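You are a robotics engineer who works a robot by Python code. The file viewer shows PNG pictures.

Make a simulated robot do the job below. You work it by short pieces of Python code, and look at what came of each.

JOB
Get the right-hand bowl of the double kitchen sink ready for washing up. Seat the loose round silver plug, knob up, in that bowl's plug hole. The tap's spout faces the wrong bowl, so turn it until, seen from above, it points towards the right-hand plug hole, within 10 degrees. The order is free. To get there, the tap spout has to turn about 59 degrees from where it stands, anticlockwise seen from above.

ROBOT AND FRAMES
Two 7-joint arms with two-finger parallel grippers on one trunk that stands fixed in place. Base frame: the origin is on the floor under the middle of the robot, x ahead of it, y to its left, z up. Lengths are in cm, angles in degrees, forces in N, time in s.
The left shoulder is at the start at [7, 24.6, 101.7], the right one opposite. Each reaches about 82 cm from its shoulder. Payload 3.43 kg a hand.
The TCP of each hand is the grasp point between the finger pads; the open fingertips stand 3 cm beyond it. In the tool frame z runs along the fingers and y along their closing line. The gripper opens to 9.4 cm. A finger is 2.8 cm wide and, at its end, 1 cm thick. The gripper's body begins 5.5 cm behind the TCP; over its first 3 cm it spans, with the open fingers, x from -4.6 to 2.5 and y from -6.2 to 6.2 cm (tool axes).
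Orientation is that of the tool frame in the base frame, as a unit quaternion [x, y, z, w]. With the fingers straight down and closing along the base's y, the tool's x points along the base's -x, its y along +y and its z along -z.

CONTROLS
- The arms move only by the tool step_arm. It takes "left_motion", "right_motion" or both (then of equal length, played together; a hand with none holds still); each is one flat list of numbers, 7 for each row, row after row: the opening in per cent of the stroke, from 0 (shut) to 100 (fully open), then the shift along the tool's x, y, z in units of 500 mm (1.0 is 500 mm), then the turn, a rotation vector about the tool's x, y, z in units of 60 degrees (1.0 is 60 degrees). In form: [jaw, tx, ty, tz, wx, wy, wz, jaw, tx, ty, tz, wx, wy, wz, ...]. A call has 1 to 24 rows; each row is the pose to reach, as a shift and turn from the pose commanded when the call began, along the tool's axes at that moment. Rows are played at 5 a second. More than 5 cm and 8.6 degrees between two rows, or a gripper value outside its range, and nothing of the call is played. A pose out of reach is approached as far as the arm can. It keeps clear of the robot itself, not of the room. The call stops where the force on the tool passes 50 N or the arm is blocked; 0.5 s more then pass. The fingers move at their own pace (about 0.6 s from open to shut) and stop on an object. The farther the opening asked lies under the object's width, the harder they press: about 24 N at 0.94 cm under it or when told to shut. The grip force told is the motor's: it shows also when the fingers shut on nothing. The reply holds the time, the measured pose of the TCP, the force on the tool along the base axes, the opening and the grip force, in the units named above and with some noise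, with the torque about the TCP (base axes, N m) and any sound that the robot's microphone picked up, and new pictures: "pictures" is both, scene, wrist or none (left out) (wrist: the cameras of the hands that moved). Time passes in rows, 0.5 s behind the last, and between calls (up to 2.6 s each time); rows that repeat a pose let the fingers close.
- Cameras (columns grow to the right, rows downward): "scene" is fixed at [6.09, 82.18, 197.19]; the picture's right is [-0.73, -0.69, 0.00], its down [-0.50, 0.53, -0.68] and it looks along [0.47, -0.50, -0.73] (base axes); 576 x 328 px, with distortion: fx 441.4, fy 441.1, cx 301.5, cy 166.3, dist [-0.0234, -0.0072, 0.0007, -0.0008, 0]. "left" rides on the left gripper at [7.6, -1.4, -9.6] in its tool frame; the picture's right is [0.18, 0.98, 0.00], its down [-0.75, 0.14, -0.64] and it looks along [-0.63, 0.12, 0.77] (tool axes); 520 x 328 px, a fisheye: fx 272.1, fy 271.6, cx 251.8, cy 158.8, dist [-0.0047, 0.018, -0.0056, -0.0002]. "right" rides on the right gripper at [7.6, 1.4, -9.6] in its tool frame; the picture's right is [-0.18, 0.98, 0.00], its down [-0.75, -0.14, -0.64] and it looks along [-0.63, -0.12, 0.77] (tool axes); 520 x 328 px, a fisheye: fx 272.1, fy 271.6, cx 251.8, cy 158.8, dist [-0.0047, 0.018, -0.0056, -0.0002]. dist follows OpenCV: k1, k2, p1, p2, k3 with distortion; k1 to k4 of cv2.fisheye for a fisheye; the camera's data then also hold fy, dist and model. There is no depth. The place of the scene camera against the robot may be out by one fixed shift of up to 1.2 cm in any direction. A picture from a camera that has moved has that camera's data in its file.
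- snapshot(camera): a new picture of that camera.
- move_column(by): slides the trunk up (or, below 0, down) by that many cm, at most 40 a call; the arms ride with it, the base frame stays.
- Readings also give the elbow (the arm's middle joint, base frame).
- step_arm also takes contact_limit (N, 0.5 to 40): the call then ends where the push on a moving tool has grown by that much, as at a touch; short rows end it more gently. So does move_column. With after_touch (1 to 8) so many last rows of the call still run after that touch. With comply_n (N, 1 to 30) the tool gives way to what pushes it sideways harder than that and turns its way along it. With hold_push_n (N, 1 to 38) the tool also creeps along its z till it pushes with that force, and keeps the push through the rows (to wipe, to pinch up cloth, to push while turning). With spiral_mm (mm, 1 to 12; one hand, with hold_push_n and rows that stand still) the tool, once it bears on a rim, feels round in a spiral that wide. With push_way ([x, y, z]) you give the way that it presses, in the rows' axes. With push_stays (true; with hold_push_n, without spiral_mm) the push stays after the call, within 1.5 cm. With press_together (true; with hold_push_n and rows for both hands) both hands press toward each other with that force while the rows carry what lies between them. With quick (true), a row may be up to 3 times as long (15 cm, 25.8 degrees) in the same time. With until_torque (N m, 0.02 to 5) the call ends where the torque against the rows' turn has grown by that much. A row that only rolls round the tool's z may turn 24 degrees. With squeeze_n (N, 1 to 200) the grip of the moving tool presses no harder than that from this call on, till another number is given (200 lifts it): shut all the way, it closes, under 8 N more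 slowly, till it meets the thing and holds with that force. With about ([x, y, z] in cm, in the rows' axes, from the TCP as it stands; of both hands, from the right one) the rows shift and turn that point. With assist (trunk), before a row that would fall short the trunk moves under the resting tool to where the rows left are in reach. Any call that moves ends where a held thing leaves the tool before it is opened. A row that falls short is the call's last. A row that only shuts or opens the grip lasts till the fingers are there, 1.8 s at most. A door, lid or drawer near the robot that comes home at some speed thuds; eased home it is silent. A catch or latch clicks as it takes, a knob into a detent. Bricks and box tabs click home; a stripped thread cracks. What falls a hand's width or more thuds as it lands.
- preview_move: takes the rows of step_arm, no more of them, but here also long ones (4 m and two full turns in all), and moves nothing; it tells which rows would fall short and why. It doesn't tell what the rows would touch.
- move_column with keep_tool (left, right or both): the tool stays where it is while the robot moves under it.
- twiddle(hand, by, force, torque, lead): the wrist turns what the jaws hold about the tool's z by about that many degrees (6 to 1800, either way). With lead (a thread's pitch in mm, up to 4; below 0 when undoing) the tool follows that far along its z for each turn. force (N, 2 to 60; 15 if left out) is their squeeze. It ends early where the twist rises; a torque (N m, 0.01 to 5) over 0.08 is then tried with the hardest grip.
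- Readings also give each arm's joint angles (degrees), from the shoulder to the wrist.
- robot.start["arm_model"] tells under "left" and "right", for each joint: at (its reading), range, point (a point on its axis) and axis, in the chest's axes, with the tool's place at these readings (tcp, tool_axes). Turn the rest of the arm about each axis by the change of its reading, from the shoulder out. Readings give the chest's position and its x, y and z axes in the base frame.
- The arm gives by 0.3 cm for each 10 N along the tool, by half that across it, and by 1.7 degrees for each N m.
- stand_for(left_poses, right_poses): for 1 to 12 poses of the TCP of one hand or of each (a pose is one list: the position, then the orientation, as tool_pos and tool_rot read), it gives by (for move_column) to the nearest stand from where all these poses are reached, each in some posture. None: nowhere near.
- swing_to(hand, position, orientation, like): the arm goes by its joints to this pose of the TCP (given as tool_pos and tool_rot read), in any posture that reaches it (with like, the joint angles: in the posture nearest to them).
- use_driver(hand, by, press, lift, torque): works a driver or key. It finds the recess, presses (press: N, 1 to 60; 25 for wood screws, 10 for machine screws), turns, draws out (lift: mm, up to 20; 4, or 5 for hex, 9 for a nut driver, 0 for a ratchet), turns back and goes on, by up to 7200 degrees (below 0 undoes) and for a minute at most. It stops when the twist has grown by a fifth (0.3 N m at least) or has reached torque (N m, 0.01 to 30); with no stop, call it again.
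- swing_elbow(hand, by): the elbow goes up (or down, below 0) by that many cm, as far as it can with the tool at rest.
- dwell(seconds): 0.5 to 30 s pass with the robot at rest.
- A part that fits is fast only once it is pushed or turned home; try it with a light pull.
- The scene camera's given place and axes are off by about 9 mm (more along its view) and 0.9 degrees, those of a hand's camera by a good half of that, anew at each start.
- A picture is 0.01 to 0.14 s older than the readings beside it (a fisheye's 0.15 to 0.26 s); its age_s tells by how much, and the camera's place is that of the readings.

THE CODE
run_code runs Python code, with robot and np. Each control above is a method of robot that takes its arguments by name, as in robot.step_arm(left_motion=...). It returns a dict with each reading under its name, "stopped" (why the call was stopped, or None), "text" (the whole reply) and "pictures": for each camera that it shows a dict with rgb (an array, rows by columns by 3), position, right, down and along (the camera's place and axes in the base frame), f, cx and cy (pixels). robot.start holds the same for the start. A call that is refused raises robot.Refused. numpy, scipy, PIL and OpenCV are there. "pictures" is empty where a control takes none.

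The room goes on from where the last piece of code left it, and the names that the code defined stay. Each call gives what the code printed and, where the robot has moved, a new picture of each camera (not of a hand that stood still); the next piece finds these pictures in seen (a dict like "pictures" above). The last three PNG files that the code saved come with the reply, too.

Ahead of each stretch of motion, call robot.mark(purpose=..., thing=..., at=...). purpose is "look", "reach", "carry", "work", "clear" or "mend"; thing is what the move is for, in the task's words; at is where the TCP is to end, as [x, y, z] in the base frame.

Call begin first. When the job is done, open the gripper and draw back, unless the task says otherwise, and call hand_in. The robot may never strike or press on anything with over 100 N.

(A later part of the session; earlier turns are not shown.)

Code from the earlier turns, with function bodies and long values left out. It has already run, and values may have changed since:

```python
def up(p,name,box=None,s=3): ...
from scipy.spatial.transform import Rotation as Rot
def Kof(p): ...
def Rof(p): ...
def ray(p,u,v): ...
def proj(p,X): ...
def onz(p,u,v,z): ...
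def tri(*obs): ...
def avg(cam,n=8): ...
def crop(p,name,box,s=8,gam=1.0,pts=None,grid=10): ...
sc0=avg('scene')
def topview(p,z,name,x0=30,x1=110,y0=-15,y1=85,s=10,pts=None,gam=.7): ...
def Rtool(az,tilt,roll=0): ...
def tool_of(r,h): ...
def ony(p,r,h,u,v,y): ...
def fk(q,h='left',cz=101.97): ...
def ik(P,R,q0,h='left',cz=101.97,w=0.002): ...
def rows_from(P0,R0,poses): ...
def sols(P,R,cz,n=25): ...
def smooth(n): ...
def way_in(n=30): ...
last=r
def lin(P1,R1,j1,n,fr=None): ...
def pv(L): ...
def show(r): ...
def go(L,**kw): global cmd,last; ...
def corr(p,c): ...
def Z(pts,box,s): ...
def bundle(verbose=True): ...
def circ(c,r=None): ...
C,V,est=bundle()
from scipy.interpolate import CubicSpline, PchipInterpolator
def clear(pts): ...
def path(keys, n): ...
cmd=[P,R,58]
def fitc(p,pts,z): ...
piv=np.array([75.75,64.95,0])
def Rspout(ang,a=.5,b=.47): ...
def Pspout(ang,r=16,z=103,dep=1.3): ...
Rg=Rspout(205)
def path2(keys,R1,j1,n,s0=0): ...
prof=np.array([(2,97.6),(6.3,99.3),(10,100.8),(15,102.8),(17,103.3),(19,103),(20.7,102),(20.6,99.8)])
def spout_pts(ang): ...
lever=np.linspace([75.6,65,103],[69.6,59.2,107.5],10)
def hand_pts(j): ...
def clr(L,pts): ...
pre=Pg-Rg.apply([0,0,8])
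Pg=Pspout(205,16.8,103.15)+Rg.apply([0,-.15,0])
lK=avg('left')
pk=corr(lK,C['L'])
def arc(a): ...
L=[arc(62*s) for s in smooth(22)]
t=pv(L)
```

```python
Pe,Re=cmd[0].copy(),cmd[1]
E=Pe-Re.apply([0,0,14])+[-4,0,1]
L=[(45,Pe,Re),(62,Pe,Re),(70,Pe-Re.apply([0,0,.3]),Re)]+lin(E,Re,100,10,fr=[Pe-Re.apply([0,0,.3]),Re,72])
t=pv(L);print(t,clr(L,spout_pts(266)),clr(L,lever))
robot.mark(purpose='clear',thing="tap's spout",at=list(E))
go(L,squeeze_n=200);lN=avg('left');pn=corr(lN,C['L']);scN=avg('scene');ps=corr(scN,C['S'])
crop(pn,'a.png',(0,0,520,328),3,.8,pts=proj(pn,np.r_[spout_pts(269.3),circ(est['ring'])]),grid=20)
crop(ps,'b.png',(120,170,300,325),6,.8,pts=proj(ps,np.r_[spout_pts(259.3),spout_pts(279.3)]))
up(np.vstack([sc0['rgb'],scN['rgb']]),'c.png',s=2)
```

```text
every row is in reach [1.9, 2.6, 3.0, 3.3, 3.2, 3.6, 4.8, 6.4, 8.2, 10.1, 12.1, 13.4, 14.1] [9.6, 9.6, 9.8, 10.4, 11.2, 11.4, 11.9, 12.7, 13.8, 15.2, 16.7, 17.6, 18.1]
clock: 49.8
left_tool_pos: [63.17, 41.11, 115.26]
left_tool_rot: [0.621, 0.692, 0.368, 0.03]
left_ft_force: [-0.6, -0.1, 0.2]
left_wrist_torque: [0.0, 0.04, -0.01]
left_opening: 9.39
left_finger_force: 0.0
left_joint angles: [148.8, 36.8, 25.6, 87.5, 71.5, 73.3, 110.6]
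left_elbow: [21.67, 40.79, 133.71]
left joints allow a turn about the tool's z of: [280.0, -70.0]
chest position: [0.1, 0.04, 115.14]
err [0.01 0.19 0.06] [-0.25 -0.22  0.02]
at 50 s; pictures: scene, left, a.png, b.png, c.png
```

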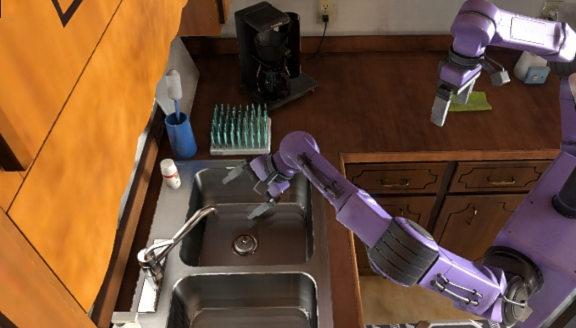

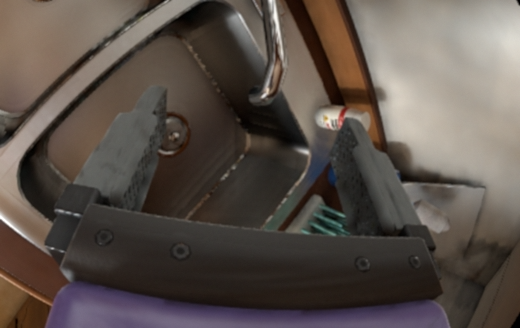

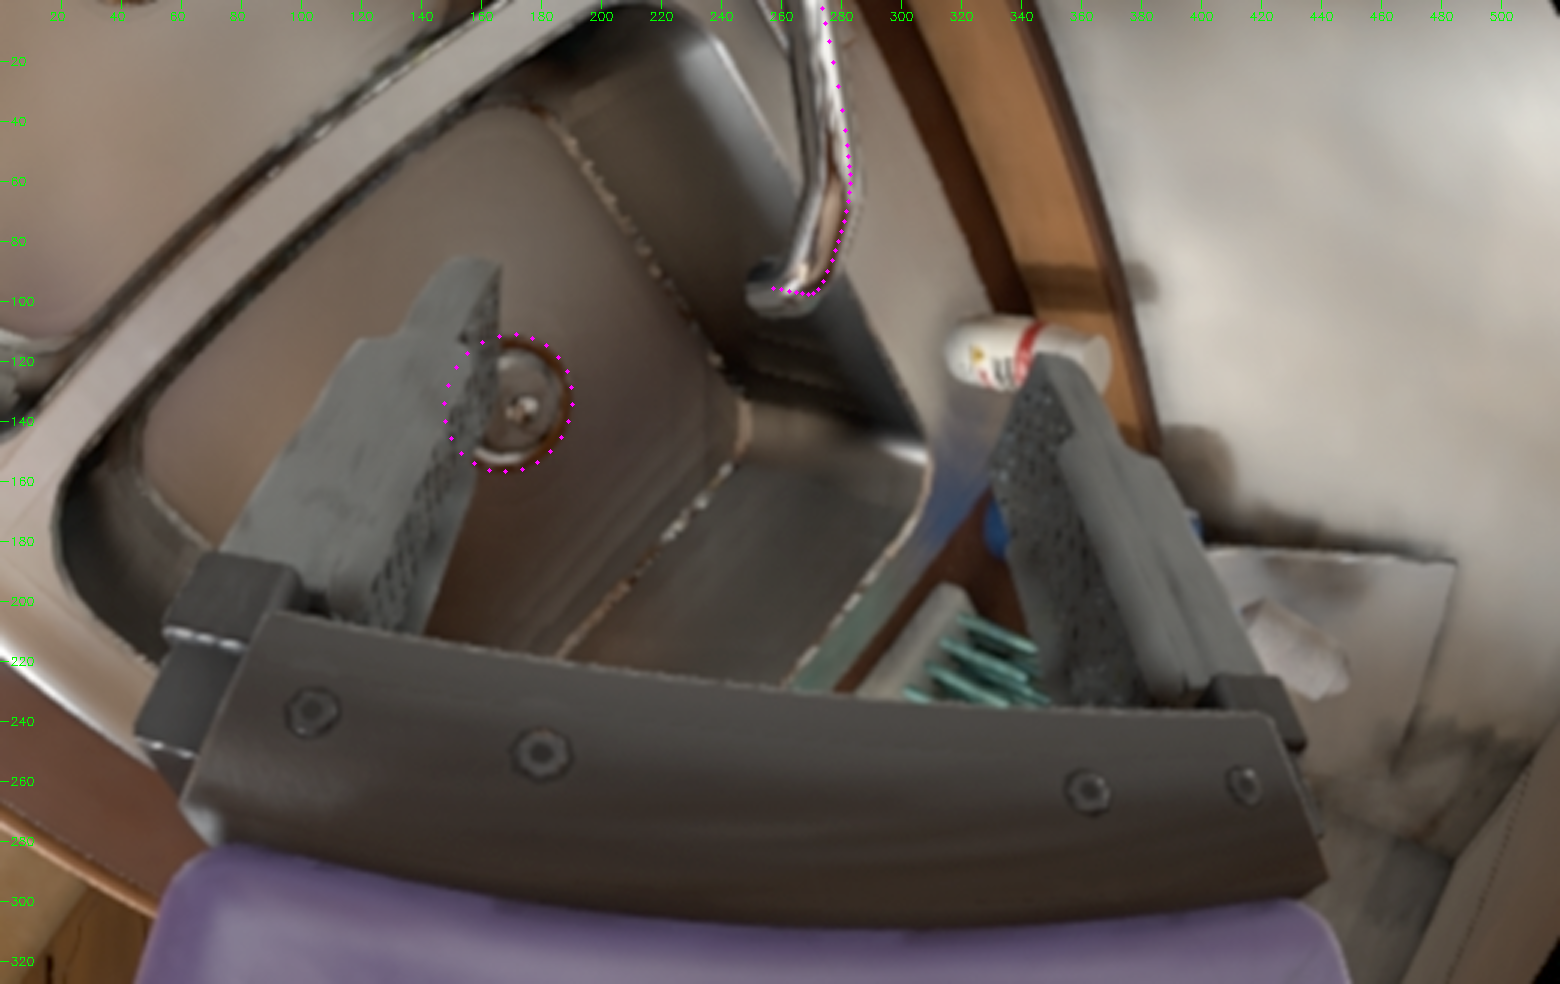

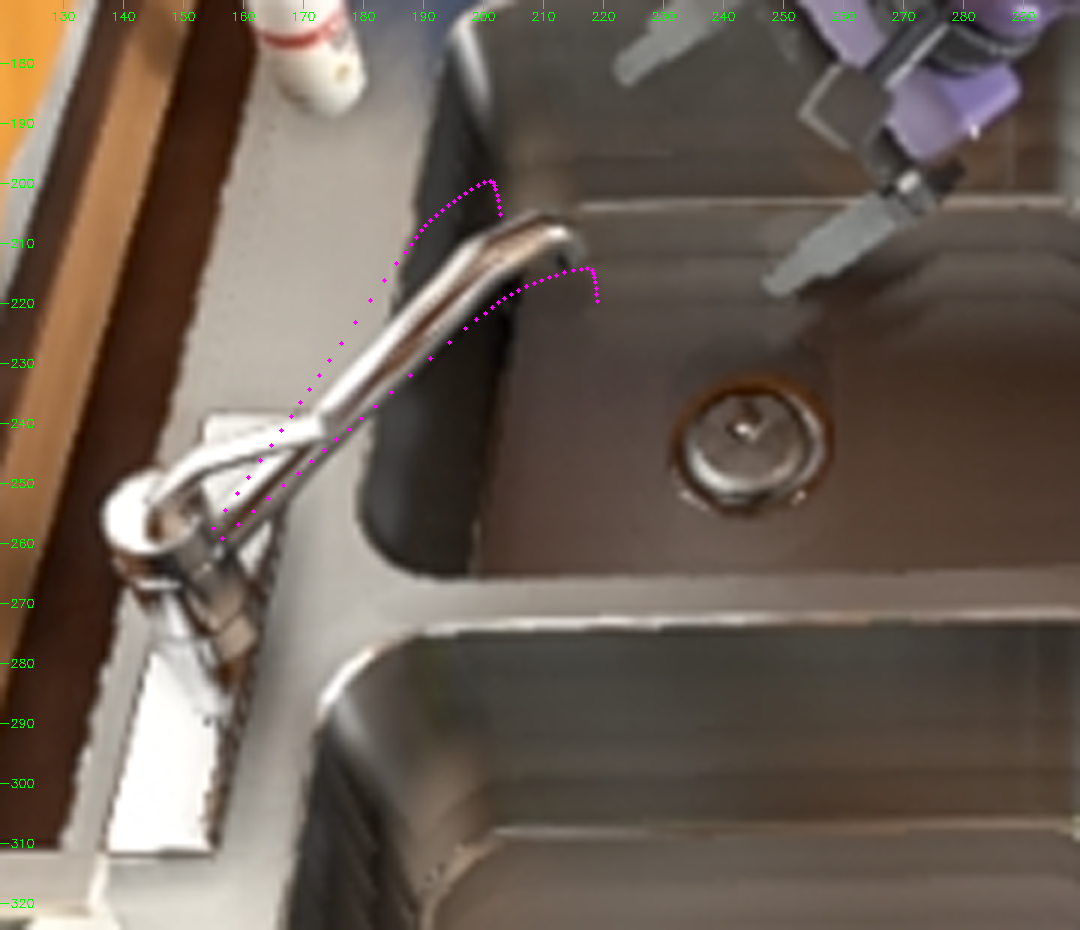

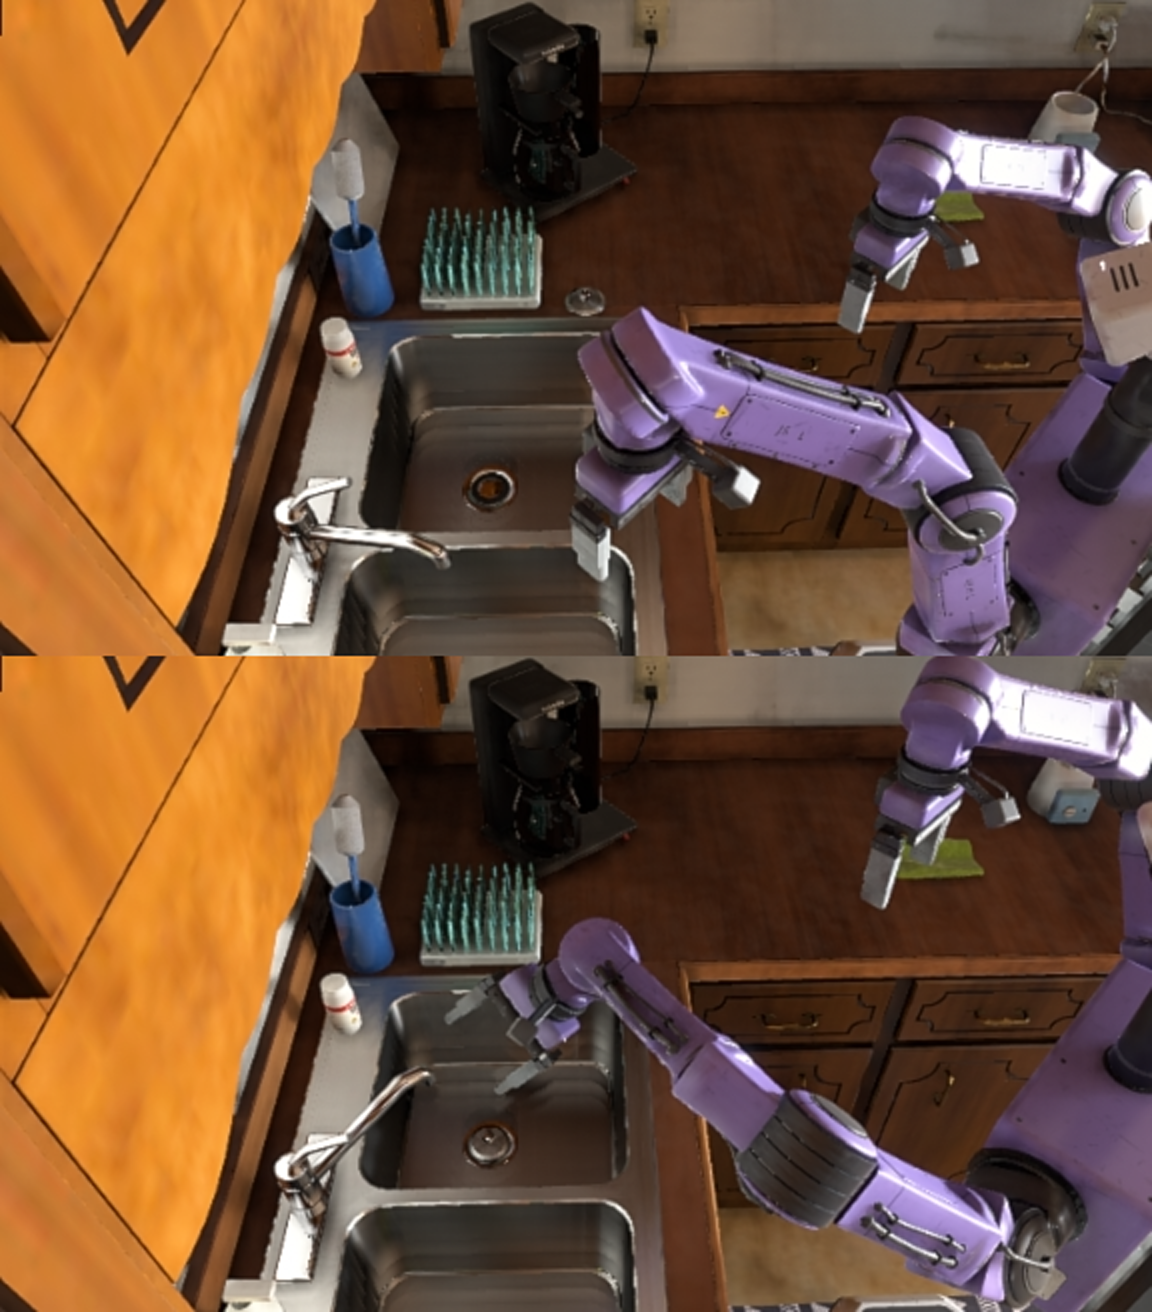

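Request:
hand_in()

```text
Handed in.
```

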